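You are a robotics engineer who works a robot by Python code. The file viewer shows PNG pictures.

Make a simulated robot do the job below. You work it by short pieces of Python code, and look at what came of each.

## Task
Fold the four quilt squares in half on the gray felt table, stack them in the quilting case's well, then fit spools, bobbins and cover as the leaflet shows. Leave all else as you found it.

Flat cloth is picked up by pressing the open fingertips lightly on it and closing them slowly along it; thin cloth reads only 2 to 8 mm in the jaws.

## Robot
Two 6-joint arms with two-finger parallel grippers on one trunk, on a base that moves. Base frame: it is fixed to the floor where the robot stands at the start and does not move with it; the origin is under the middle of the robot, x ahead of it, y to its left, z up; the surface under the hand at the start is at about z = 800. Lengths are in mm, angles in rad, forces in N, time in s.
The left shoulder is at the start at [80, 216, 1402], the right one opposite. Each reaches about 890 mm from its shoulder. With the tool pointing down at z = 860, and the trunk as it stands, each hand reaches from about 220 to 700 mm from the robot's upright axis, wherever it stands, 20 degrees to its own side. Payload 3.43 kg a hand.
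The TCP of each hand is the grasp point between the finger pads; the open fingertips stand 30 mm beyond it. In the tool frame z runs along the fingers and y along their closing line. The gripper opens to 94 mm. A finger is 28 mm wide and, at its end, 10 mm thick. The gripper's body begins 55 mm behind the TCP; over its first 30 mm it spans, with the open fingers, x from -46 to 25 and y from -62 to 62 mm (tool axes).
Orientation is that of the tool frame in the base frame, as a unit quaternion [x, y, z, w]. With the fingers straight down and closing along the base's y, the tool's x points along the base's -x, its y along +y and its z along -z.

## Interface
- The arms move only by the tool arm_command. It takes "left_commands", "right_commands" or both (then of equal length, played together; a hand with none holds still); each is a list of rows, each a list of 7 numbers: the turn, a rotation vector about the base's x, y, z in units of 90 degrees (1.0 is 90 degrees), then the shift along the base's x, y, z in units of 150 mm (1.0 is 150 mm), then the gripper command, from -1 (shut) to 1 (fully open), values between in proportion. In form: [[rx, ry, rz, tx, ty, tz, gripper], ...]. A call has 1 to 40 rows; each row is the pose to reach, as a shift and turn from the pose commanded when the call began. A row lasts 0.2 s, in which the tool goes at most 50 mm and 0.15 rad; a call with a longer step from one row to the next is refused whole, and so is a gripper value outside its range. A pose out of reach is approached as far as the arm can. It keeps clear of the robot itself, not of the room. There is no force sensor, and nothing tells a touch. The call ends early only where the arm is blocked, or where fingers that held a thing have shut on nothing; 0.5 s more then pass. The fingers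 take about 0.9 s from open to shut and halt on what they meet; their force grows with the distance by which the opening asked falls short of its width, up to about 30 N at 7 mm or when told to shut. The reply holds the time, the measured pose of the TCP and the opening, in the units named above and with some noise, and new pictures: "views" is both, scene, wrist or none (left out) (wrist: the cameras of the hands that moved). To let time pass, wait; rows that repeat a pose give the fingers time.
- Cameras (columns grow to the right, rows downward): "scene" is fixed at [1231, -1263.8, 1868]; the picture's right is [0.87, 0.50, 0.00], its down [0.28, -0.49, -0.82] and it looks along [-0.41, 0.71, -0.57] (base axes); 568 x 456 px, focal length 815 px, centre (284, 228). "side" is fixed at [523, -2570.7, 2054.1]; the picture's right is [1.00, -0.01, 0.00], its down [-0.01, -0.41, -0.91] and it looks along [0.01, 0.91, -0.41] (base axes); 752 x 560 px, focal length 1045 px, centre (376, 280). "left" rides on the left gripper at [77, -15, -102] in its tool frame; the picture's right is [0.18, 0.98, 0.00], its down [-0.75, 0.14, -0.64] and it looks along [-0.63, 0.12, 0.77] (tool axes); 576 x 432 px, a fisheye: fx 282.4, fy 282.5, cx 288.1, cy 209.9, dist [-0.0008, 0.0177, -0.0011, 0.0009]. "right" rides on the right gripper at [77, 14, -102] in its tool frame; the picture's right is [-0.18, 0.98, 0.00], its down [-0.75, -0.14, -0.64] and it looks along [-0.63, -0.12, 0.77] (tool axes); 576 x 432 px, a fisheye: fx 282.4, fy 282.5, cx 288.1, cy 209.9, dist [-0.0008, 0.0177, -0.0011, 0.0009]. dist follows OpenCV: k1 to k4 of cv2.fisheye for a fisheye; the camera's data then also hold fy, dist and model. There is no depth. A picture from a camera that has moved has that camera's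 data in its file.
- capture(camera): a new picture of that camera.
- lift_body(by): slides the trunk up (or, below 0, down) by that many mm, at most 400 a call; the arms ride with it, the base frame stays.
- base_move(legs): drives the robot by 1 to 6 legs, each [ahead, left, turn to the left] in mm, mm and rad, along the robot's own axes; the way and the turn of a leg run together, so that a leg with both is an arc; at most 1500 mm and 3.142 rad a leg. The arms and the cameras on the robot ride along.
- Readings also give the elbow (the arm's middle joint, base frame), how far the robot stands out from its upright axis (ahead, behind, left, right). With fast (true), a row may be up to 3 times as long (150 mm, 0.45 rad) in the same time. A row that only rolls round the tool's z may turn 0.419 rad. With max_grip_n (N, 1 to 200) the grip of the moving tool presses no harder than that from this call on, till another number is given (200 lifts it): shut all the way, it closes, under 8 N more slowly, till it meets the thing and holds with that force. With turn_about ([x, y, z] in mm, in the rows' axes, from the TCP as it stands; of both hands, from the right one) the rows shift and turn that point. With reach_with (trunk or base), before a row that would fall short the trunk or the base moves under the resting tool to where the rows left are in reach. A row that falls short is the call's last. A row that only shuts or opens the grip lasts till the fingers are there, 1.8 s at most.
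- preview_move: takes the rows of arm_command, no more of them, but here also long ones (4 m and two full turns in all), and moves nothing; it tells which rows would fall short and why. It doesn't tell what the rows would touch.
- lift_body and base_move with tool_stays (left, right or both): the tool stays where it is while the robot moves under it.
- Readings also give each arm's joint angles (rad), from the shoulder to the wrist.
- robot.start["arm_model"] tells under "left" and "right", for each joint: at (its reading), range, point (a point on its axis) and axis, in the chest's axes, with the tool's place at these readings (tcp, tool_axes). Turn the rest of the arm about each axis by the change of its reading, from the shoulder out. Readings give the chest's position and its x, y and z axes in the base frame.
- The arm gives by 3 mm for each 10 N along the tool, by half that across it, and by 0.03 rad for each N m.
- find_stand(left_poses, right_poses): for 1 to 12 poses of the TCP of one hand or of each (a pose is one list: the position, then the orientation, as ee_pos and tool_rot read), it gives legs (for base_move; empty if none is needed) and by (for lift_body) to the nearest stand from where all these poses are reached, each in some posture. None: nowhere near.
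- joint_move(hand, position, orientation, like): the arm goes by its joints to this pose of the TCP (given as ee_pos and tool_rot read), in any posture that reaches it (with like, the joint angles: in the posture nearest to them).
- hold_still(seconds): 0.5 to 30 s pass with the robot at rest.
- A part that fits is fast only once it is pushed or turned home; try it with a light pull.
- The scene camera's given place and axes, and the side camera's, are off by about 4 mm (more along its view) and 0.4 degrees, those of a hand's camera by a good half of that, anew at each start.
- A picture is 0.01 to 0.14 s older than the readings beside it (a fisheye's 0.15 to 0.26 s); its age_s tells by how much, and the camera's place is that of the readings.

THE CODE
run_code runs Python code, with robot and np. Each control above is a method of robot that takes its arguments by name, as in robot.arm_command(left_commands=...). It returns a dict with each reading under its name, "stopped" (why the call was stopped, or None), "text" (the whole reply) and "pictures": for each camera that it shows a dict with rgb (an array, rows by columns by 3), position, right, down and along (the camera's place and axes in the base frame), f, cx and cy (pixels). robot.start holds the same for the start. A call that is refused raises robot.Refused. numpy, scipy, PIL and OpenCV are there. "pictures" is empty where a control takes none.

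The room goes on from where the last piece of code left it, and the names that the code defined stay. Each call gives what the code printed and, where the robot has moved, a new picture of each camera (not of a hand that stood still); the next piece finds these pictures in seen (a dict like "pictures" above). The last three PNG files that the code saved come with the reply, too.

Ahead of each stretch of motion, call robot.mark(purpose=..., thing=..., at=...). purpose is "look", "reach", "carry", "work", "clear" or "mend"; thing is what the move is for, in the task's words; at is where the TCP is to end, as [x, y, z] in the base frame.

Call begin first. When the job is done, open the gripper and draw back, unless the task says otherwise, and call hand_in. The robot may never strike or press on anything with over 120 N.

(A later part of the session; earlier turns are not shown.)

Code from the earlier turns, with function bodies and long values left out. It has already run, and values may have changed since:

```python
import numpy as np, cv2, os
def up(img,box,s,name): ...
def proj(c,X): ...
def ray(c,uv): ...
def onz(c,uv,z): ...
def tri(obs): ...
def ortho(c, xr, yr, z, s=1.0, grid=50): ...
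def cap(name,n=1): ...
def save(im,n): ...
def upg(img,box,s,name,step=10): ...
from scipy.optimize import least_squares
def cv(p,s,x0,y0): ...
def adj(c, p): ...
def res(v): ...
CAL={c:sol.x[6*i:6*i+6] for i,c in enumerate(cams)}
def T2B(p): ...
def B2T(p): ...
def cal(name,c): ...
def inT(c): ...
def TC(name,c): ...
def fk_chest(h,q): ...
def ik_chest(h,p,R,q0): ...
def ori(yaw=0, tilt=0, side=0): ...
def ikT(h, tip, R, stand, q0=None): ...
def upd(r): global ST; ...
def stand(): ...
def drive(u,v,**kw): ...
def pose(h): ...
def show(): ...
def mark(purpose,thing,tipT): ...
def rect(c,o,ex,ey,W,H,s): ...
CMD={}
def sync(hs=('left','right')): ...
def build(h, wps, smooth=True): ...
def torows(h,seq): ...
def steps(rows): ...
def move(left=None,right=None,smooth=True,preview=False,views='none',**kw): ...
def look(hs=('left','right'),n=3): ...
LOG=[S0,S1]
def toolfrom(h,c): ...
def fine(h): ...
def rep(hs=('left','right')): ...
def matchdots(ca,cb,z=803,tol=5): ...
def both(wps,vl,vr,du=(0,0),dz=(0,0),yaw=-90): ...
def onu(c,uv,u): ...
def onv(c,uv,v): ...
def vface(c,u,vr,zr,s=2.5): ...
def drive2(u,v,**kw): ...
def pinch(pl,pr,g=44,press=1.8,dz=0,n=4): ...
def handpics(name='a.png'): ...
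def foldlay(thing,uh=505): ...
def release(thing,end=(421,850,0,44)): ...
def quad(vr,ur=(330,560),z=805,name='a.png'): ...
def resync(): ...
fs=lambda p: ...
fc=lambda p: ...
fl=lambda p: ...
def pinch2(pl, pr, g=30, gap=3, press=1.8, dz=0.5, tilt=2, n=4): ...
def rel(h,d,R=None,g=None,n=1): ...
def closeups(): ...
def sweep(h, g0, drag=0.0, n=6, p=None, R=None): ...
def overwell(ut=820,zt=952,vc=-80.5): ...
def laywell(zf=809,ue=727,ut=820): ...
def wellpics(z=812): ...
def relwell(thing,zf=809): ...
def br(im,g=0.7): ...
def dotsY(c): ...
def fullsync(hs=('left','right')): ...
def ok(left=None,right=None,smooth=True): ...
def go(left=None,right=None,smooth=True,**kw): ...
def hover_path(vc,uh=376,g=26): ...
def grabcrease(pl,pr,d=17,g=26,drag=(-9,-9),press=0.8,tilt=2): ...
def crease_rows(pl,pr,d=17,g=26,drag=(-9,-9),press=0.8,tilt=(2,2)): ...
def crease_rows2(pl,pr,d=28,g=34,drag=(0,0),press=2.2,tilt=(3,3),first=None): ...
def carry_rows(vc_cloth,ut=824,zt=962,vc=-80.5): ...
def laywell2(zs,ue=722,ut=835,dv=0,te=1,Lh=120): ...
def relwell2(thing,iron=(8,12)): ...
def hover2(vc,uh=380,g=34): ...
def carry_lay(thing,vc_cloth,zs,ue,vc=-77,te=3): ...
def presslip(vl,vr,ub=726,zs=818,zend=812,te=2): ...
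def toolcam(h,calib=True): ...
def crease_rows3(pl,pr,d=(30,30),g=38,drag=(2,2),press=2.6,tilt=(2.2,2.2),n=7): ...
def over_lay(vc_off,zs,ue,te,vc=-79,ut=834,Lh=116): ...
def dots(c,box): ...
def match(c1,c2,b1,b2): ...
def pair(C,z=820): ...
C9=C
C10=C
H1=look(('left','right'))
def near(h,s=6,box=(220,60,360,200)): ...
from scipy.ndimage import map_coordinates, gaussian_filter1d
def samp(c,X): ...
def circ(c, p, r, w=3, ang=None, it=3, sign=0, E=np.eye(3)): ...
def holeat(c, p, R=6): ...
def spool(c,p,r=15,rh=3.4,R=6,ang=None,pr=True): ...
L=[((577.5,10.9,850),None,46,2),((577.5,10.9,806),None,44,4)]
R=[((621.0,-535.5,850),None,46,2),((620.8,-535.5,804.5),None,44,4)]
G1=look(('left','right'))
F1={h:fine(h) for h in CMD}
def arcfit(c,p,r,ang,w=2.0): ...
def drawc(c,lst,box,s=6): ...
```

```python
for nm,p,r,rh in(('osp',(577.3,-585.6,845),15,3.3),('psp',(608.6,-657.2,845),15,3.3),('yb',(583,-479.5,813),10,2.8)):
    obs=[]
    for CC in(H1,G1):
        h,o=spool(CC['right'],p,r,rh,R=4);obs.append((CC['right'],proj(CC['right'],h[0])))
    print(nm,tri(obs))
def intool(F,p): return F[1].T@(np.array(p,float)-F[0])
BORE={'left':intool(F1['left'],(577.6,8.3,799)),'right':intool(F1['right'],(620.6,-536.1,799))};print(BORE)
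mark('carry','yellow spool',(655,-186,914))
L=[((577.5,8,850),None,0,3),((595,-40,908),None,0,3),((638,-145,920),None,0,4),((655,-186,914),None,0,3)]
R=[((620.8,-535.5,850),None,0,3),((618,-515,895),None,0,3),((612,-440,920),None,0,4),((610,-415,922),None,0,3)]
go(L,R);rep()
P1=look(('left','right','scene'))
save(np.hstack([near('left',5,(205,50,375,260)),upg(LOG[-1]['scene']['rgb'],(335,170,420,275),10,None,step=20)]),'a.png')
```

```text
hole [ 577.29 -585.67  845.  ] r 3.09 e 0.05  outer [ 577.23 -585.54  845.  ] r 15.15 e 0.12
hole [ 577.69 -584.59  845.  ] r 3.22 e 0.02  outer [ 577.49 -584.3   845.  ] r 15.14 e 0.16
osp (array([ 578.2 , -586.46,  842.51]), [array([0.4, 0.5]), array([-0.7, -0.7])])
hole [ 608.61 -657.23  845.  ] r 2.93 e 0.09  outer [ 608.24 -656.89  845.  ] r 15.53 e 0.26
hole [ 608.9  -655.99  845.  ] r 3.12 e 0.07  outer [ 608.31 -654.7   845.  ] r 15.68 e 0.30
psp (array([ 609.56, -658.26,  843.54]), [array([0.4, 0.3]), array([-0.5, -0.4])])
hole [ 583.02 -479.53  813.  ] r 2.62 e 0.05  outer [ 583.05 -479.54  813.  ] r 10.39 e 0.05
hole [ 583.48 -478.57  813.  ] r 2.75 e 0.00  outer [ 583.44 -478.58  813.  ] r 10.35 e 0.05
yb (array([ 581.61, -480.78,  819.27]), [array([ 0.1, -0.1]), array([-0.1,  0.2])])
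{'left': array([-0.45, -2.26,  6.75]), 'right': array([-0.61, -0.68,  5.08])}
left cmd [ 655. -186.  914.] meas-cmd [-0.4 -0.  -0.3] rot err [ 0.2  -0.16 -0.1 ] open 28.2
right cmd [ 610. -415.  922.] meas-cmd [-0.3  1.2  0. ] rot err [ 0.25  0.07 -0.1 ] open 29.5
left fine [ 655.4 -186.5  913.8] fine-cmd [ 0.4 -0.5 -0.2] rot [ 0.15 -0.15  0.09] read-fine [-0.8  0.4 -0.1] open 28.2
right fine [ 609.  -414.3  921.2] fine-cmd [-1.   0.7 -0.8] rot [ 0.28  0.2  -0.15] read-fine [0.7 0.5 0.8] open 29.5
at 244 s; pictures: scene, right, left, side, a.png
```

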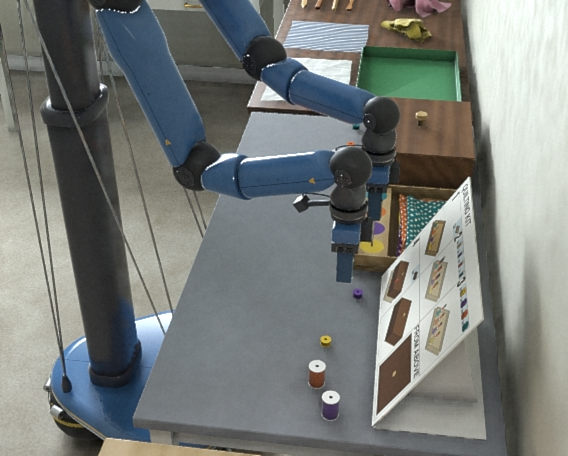

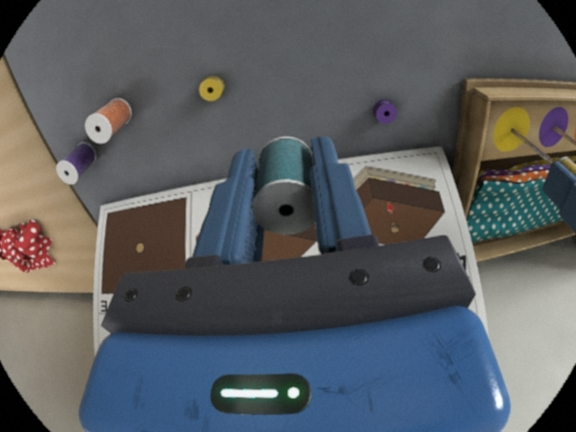

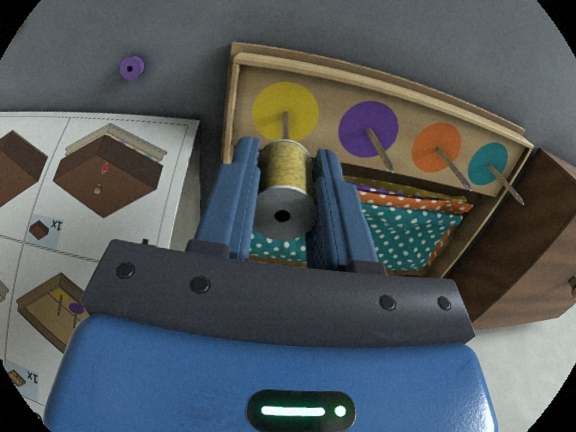

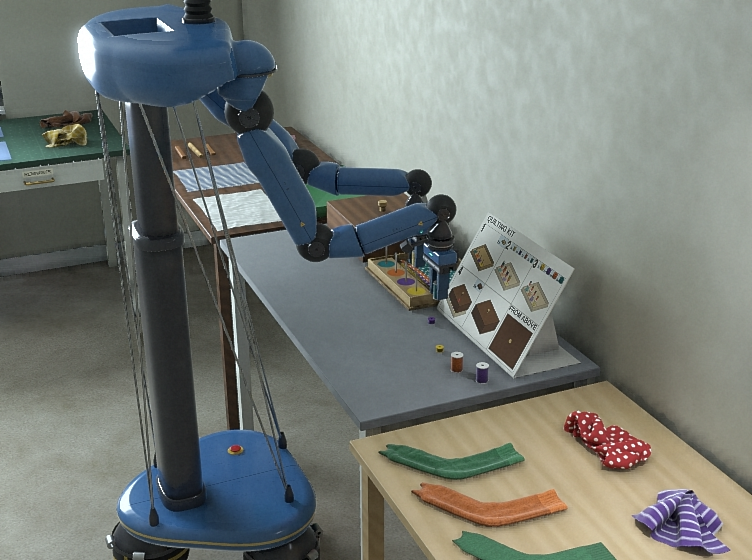

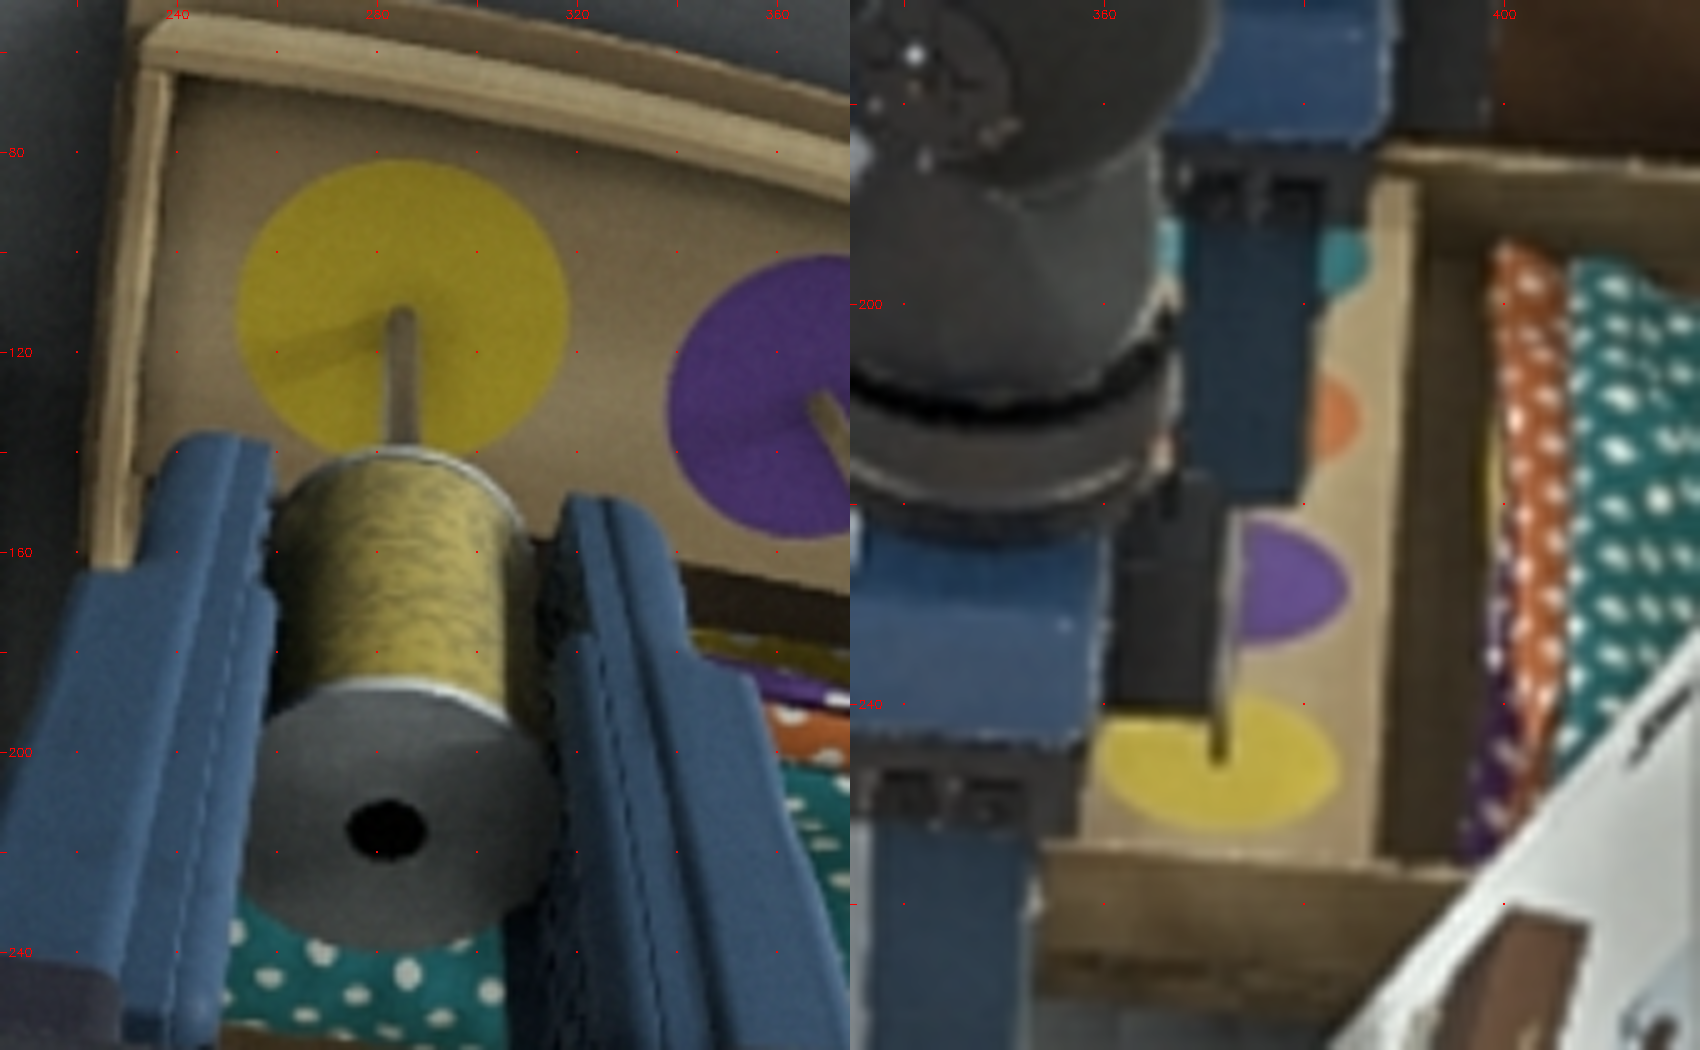

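```python
def pegline(c,p,zs):
    out=[]
    for z in zs:
        t=np.arange(-6,6,0.05);X=np.stack([np.full_like(t,p[0]),p[1]+t,np.full_like(t,z)],-1)
        I=np.mean([samp(c,X+[0,0,d]) for d in(-3,-1.5,0,1.5,3)],0);G=np.linalg.norm(gaussian_filter1d(I,5,axis=0,order=1,mode='nearest'),axis=1)
        a=t[:110][G[:110].argmax()];b=t[130:][G[130:].argmax()];out.append((z,round(p[1]+(a+b)/2,2),round(b-a,2)))
    return out
def borenow(h,F=None):
    if F is None: F=fine(h)
    return F[0]+F[1]@BORE[h]
c=P1['left']
o=circ(c,(655.4,-188,831),26.1,3,ang=np.r_[50:311:4]);print(o[0].round(2),o[1:3])
print(pegline(c,o[0],(840,850,860,868)))
print('bore',borenow('left').round(2))
for v,ang in((-118,None),(-48,None),(22,None)):
    o=circ(c,(655.4,v,831),26.1,3);print(o[0].round(2),o[1:3])
for nm,CC in(('C9',C9),('C10',C10)):
  for h,v in(('left',23),('left',-47),('right',-116),('right',-186)):
    try:
        o=circ(CC[h],(654,v,831),26.1,3,ang=np.r_[-100:101:4]);print(nm,h,o[0].round(2),np.round(o[1:3],2))
    except Exception as e: print(e)
o=circ(P1['right'],(654,-186,831),26.1,3);print('right P1',o[0].round(2),o[1:3])
```

```text
[ 655.82 -188.47  831.  ] (np.float64(26.23155698142643), np.float64(0.09295583839588292))
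[(840, np.float64(-188.72), np.float64(4.7)), (850, np.float64(-188.27), np.float64(3.8)), (860, np.float64(-188.17), np.float64(3.5)), (868, np.float64(-187.85), np.float64(4.05))]
bore [ 655.92 -188.7   907.08]
[ 655.83 -117.79  831.  ] (np.float64(26.172309055289695), np.float64(0.1328593446434816))
[655.74 -47.22 831.  ] (np.float64(26.15960590285411), np.float64(0.13692187193801852))
[655.67  23.31 831.  ] (np.float64(26.049084966510446), np.float64(0.12134571255267157))
C9 left [654.67  23.55 831.  ] [26.32  0.05]
C9 left [654.66 -47.34 831.  ] [26.39  0.05]
C9 right [ 655.25 -115.31  831.  ] [25.88  0.04]
C9 right [ 655.41 -185.15  831.  ] [25.95  0.05]
C10 left [655.04  23.22 831.  ] [26.06  0.07]
C10 left [655.14 -47.05 831.  ] [26.12  0.08]
C10 right [ 655.59 -115.58  831.  ] [25.84  0.1 ]
C10 right [ 656.01 -185.56  831.  ] [25.75  0.1 ]
right P1 [ 654.37 -184.79  831.  ] (np.float64(26.058548882358636), np.float64(0.15118896810819038))
at 244 s; pictures: none, as the robot has not moved
```

```python
mark('carry','yellow spool',(654.7,-185.7,838))
go([((654.7,-185.7,906),None,0,2),((654.7,-185.7,894),None,0,3)]);rep(('left',))
c=look(('left',))['left'];F=fine('left')
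h_,o_=spool(c,F[0]+F[1]@(BORE['left']-[0,0,46]));print('top in tool',intool(F,h_[0]).round(2),'was',intool(F1['left'],(577.53,8.01,845)).round(2))
save(near('left',5,(205,50,375,260)),'a.png')
```

```text
left cmd [ 654.7 -185.7  894. ] meas-cmd [-0.8  0.8 -0.9] rot err [ 0.32 -0.18 -0.1 ] open 28.2
left fine [ 654.7 -185.5  893.2] fine-cmd [-0.   0.2 -0.8] rot [ 0.16 -0.12  0.06] read-fine [-0.8  0.6 -0.1] open 28.2
hole [ 655.11 -188.11  932.45] r 3.40 e 0.05  outer [ 655.11 -187.67  932.45] r 15.07 e 0.25
top in tool [ -0.51  -2.46 -39.25] was [ -0.52  -2.46 -39.25]
at 246 s; pictures: scene, left, side, a.png
```

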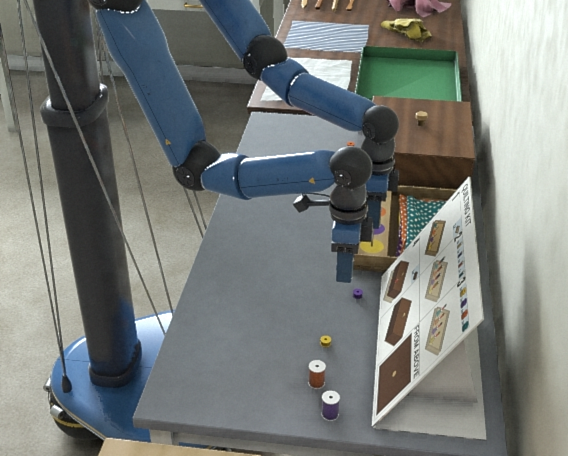

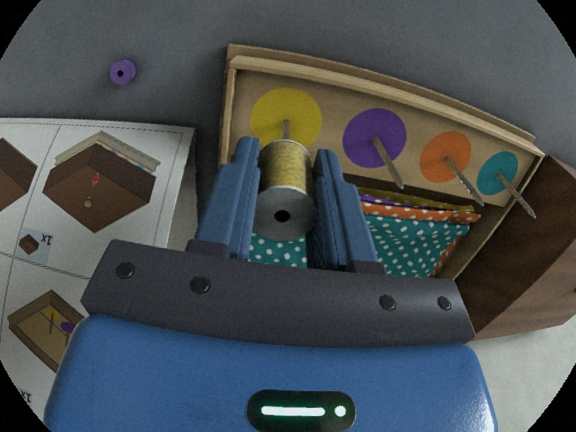

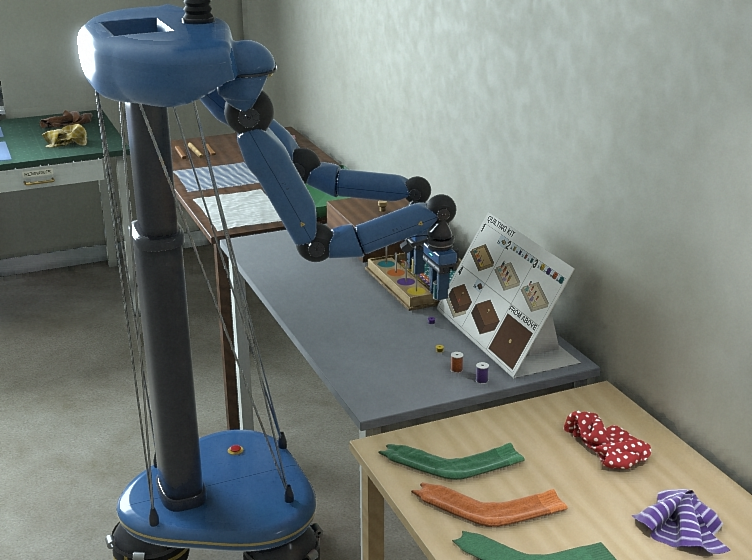

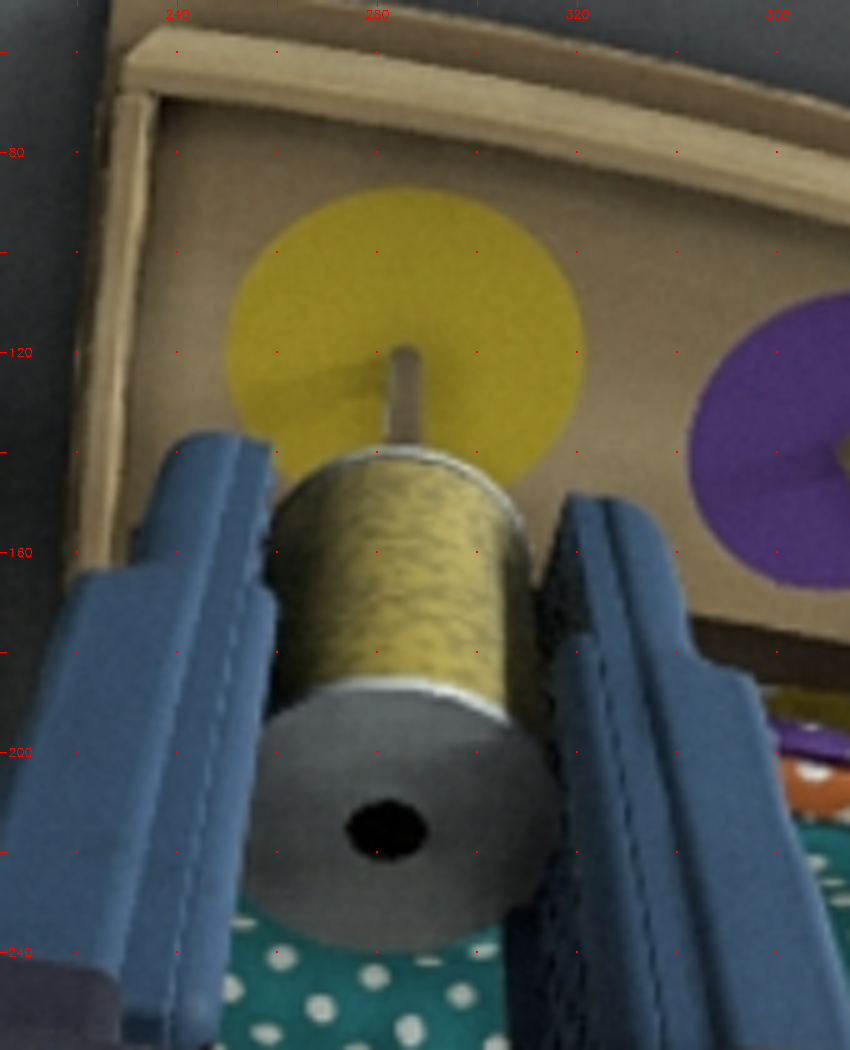

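```python
go([((654.7,-185.8,848),None,0,5),((654.7,-185.8,836.5),None,0,3)]);rep(('left',))
c=look(('left','scene','side'))['left'];F=fine('left')
try:
    h_,o_=spool(c,F[0]+F[1]@(BORE['left']-[0,0,46]))
except Exception as e: print(e)
o=circ(c,(655.4,-188,831),26.1,3,ang=np.r_[130:231:3]);print(o[0].round(2),o[1:3])
print(arcfit(c,(655.4,-188,831.5),15.3,np.arange(125,236,3)))
save(near('left',5,(205,80,375,260)),'a.png')
```

```text
left cmd [ 654.7 -185.8  836.5] meas-cmd [-1.2  0.5 -0.4] rot err [ 0.2  -0.16 -0.1 ] open 28.2
left fine [ 654.2 -185.8  836.2] fine-cmd [-0.5 -0.  -0.3] rot [ 0.11 -0.18  0.07] read-fine [-0.7  0.6 -0.1] open 28.2
hole [ 650.74 -183.46  875.41] r 2.91 e 0.19  outer [ 651.63 -185.31  875.41] r 15.10 e 0.37
[ 654.32 -187.31  831.  ] (np.float64(26.002017419786682), np.float64(0.04881530965456045))
(array([ 654.89, -188.15,  831.5 ]), np.float64(0.09931393668718869))
at 248 s; pictures: scene, left, side, a.png
```

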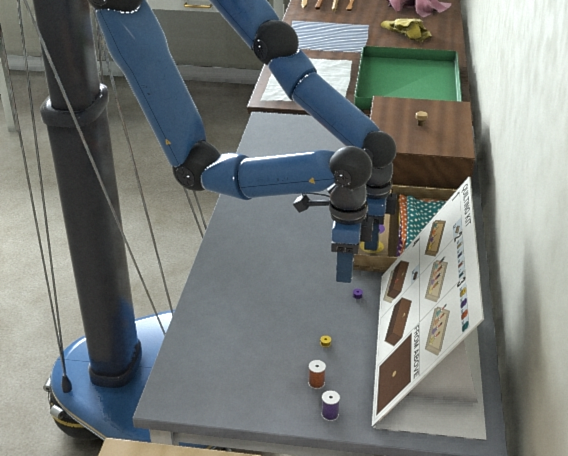

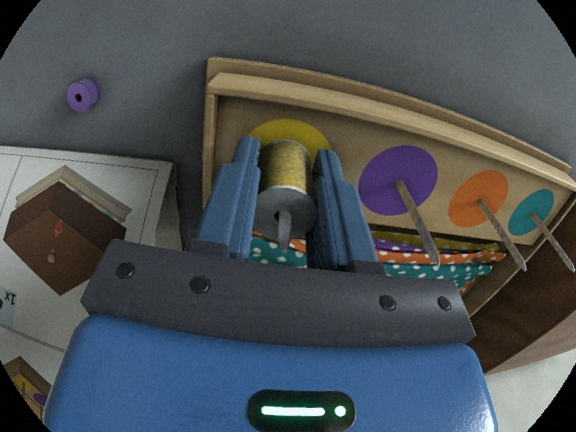

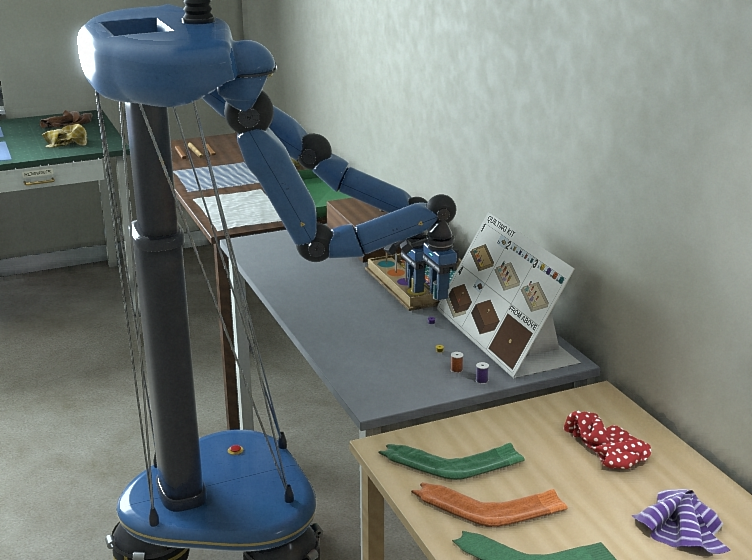

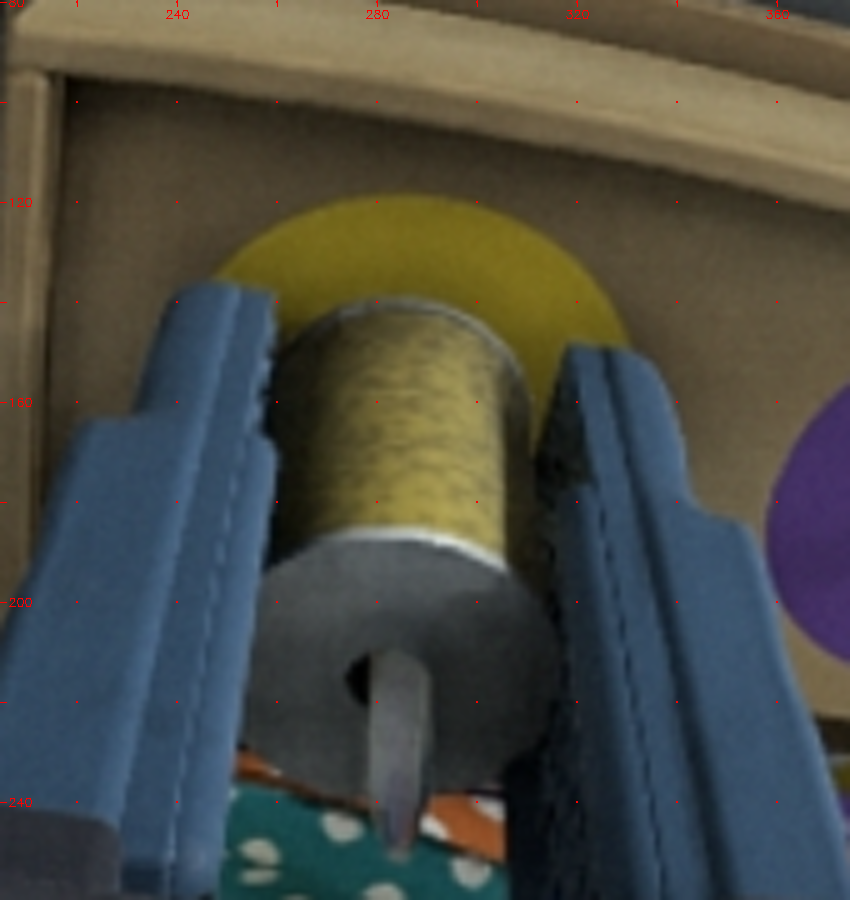

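```python
go([((654.9,-185.3,833.3),None,0,2)]);rep(('left',))
c2=look(('left',))['left']
a=near('left',5,(205,80,375,260));b=upg(LOG[-2]['left']['rgb'],(205,80,375,260),5,None,step=20)
save(np.hstack([b,a]),'a.png')
```

```text
left cmd [ 654.9 -185.3  833.3] meas-cmd [-1.4  0.5  2.3] rot err [ 0.07 -0.25 -0.21] open 28.2
left fine [ 654.3 -185.5  835.7] fine-cmd [-0.6 -0.2  2.4] rot [-0.02 -0.16  0.02] read-fine [-0.8  0.7 -0.1] open 28.2
at 249 s; pictures: scene, side, a.png
```

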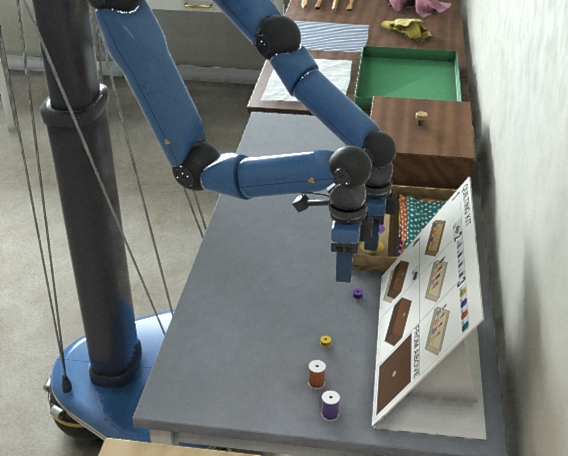

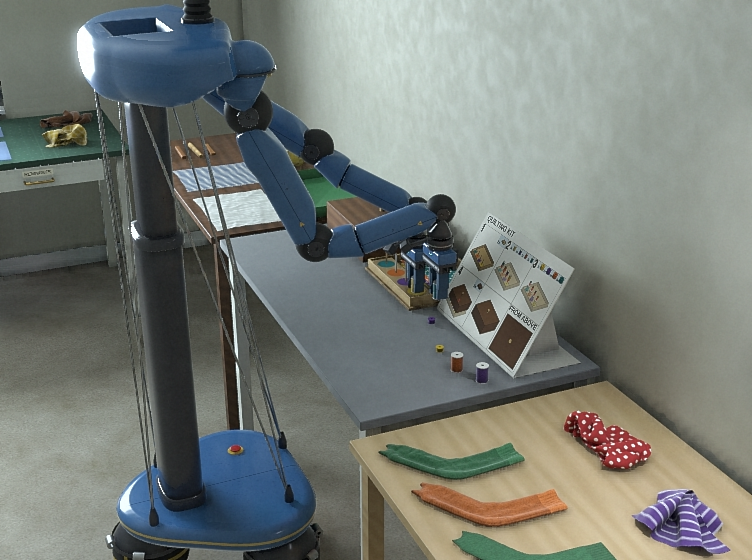

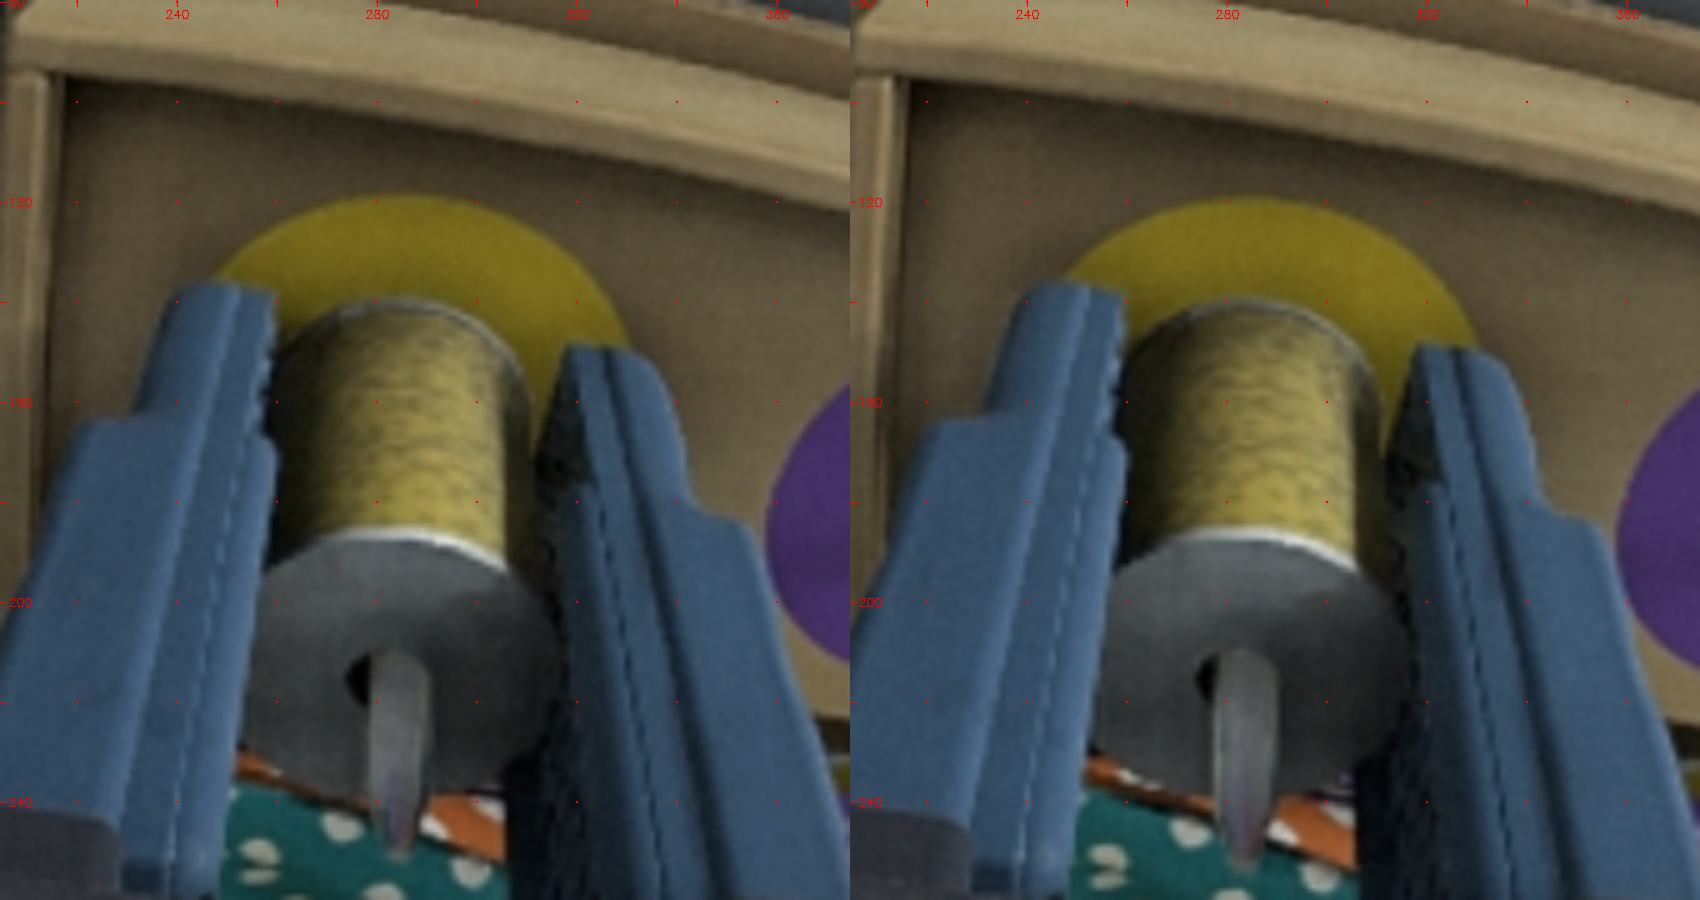

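```python
mark('work','yellow spool (light pull to check the fit)',(654.9,-185.3,838.5))
go([((654.9,-185.3,838.8),None,0,2)]);rep(('left',))
c3=look(('left',))['left']
a=near('left',5,(205,80,375,260));b=upg(LOG[-2]['left']['rgb'],(205,80,375,260),5,None,step=20)
save(np.hstack([b,a]),'a.png')
```

```text
left cmd [ 654.9 -185.3  838.8] meas-cmd [-0.9  0.6 -0.5] rot err [ 0.2  -0.16 -0.1 ] open 28.2
left fine [ 654.8 -185.3  838.4] fine-cmd [-0.1 -0.  -0.4] rot [ 0.13 -0.15  0.06] read-fine [-0.8  0.6 -0.1] open 28.2
at 249 s; pictures: scene, side, a.png
```

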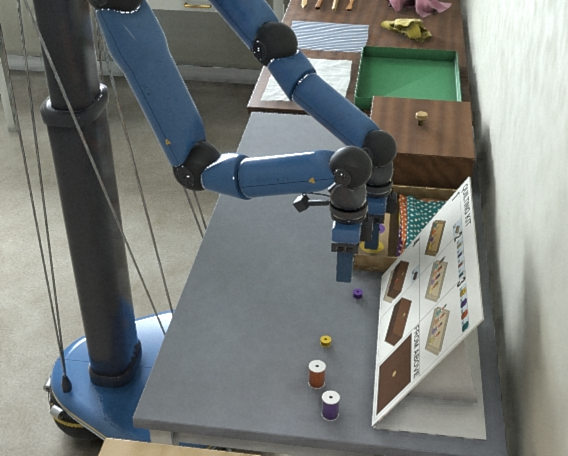

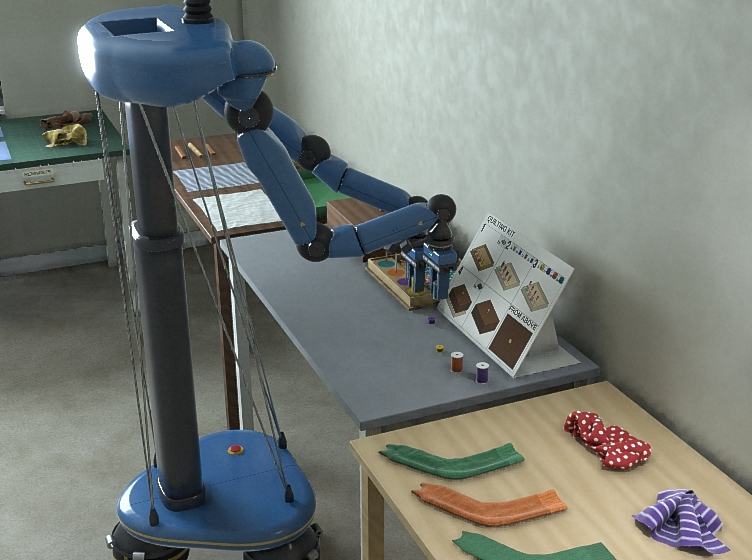

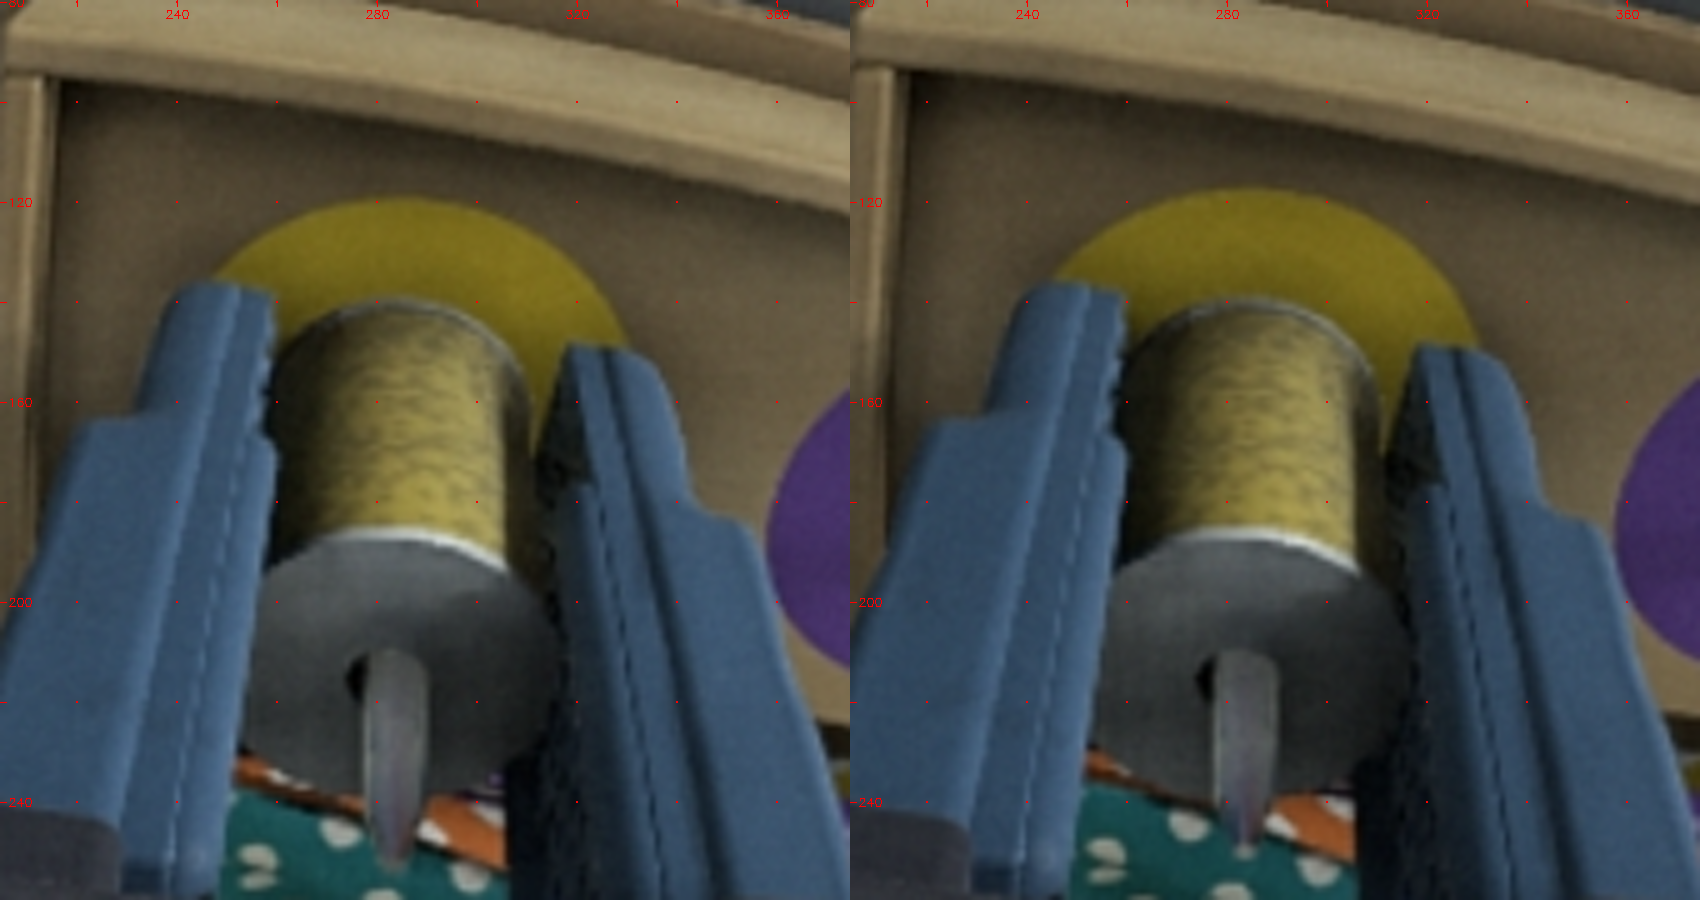

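```python
def leaf(c,s=2.2):
    o=np.array([681,-261,807.]);e2=np.array([148,0,260.]);Ln=np.linalg.norm(e2);e2/=Ln
    a,b=np.meshgrid(np.arange(-5,425,1/s),np.arange(Ln+5,-5,-1/s))
    X=o+a[...,None]*np.array([0,-1,0])+b[...,None]*e2;uv=proj(c,X).astype(np.float32)
    return cv2.remap(c['rgb'],uv[...,0],uv[...,1],cv2.INTER_CUBIC)
CC=look(('scene','side','right'),n=4)
save(np.hstack([leaf(C10['right']),leaf(P1['right'])]),'a.png')
save(np.hstack([leaf(C10['scene']),leaf(P1['left'])]),'b.png')
```

```text
at 249 s; pictures: a.png, b.png
```

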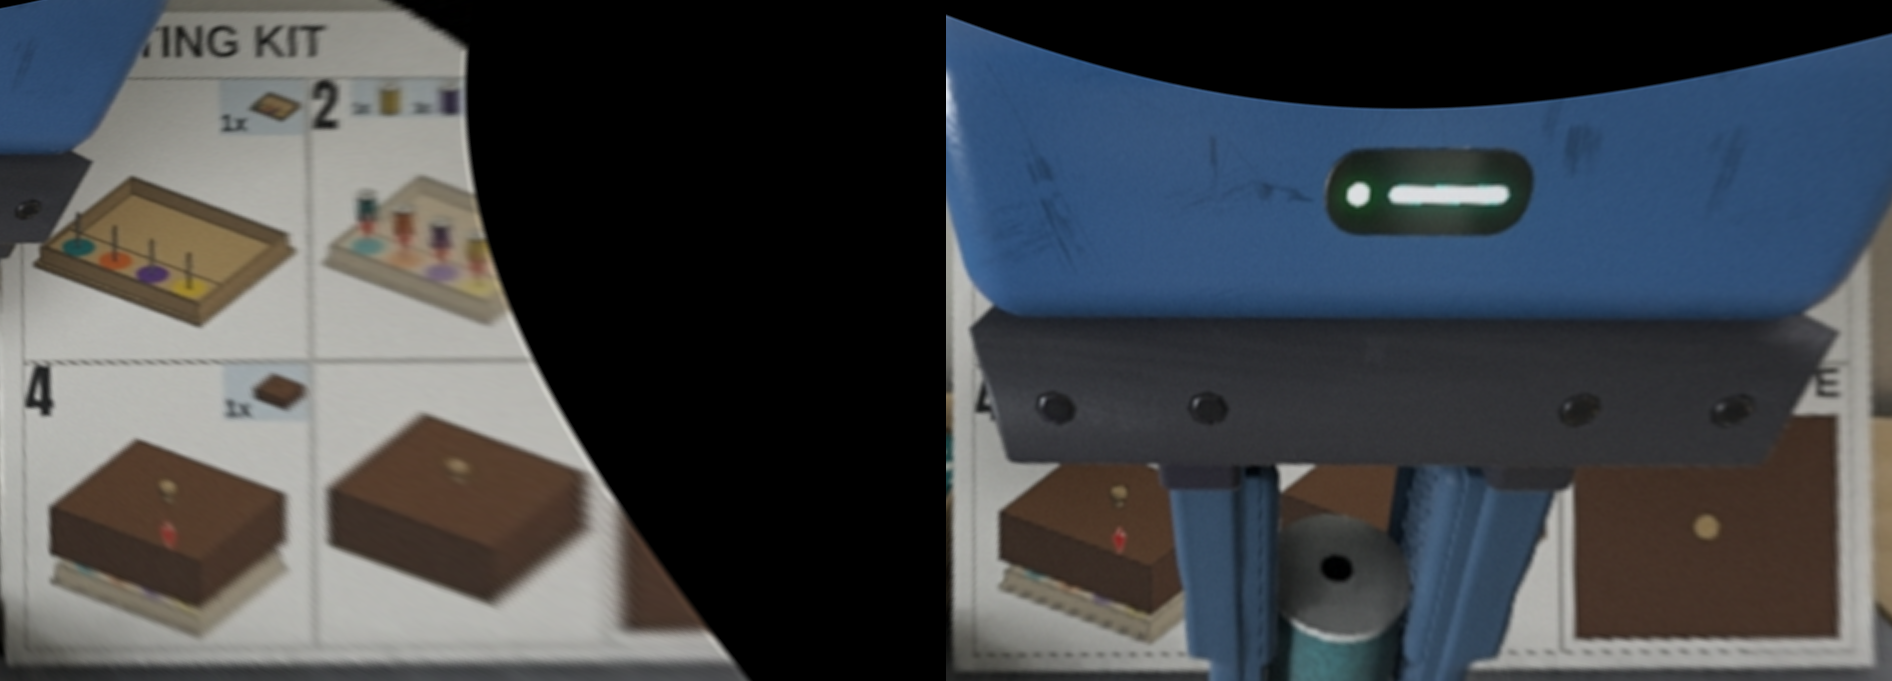

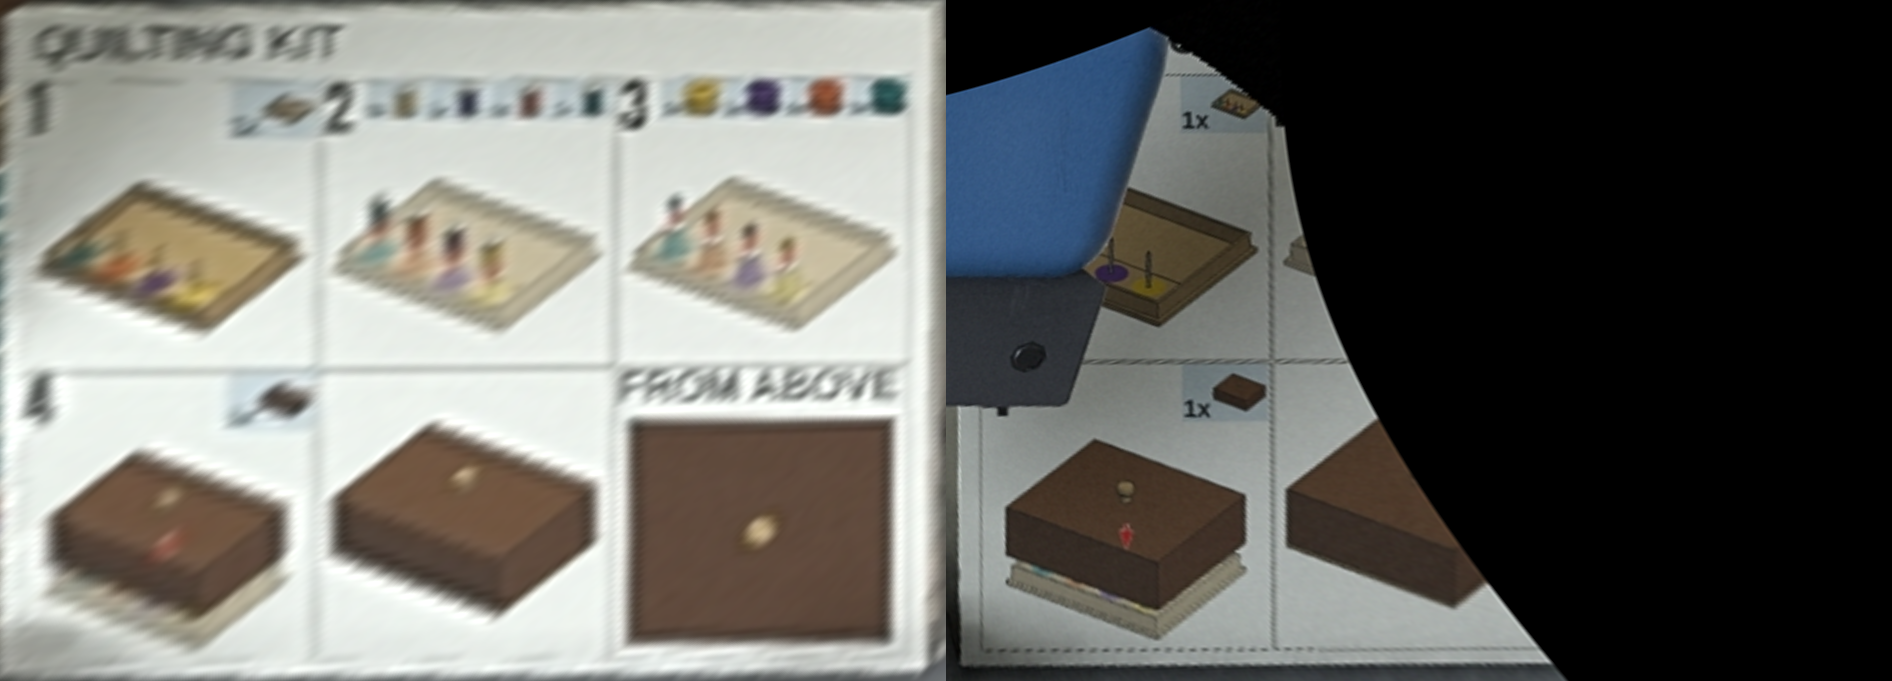

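```python
mark('work','yellow spool (press home)',(654.9,-185.3,835.5))
go([((654.9,-185.3,827.5),None,0,4)],max_grip_n=30);rep(('left',))
c4=look(('left',))['left']
a=near('left',5,(205,80,375,260));b=upg(c2['rgb'],(205,80,375,260),5,None,step=20)
save(np.hstack([b,a]),'a.png')
```

```text
PREVIEW left hand would fall short: row 4 (row 4: the arm is stretched; short by 4.0 mm and 0.0 rad; the last pose is in reach with the trunk moved by -150.0 mm; with reach_with the robot looks for a place from which the rows are in reach)
Traceback (most recent call last):
  File "code103", line 2, in <module>
    go([((654.9,-185.3,827.5),None,0,4)],max_grip_n=30);rep(('left',))
    ~~^^^^^^^^^^^^^^^^^^^^^^^^^^^^^^^^^^^^^^^^^^^^^^^^^
  File "code46", line 13, in go
    if not ok(left,right,smooth): raise RuntimeError('not in reach')
                                  ^^^^^^^^^^^^^^^^^^^^^^^^^^^^^^^^^^
RuntimeError: not in reach
at 249 s; pictures: scene, side
```

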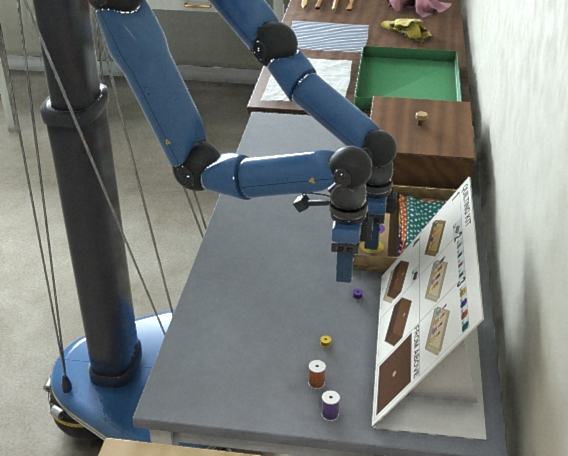

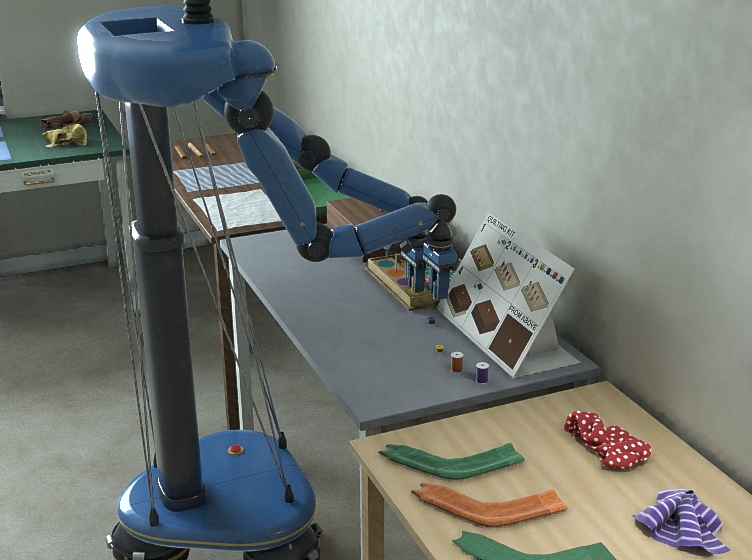

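```python
mark('clear','yellow spool',(654.9,-185.3,880))
go([((654.9,-185.3,835.3),None,0,1),(None,None,44,1)],max_grip_n=18)
c=look(('left',))['left'];a=near('left',5,(205,80,375,260))
mark('carry','teal spool',(655.3,25,912))
L=[((654,-185.3,865),None,44,2),((640,-183,902),None,44,2),((600,-110,912),ori(0,3),44,3),((578,80,900),ori(0,5),40,5),((570,250,868),None,36,5),((569.5,310.5,846),None,36,3)]
R=[((610,-415,922),None,0,3),((615,-375,922),None,0,3),((640,-200,922),None,0,5),((654,-30,918),None,0,5),((655.3,25,912),None,0,4)]
go(L,R);rep()
P2=look(('left','right'))
save(np.hstack([a,near('right',5,(205,40,375,220))]),'a.png');save(near('left',6),'b.png')
c=P2['right'];o=circ(c,(655.3,24.6,831),26,3,ang=np.r_[50:311:4]);print(o[0].round(2),o[1:3]);print(pegline(c,o[0],(840,850,860,868)));print('bore',borenow('right').round(2))
```

```text
left cmd [ 654.9 -185.3  835.3] meas-cmd [-1.5  1.  -1. ] rot err [ 0.32 -0.18 -0.1 ] open 44.2
left cmd [569.5 310.5 846. ] meas-cmd [-0.8  0.5 -0.3] rot err [ 0.28 -0.19 -0.07] open 35.2
right cmd [655.3  25.  912. ] meas-cmd [0.1 1.3 0.2] rot err [ 0.25  0.07 -0.21] open 29.5
left fine [569.4 310.5 845.7] fine-cmd [-0.1  0.  -0.3] rot [ 0.24 -0.11  0.09] read-fine [-0.7  0.5 -0. ] open 35.2
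right fine [654.6  25.8 911.4] fine-cmd [-0.7  0.8 -0.6] rot [ 0.23  0.19 -0.21] read-fine [0.8 0.5 0.8] open 29.5
[654.89  23.46 831.  ] (np.float64(25.801271426585398), np.float64(0.049901558359343304))
[(840, np.float64(23.59), np.float64(5.45)), (850, np.float64(23.41), np.float64(5.8)), (860, np.float64(23.46), np.float64(5.7)), (868, np.float64(23.54), np.float64(5.55))]
bore [655.22  25.11 906.31]
at 255 s; pictures: scene, right, left, side, a.png, b.png
```

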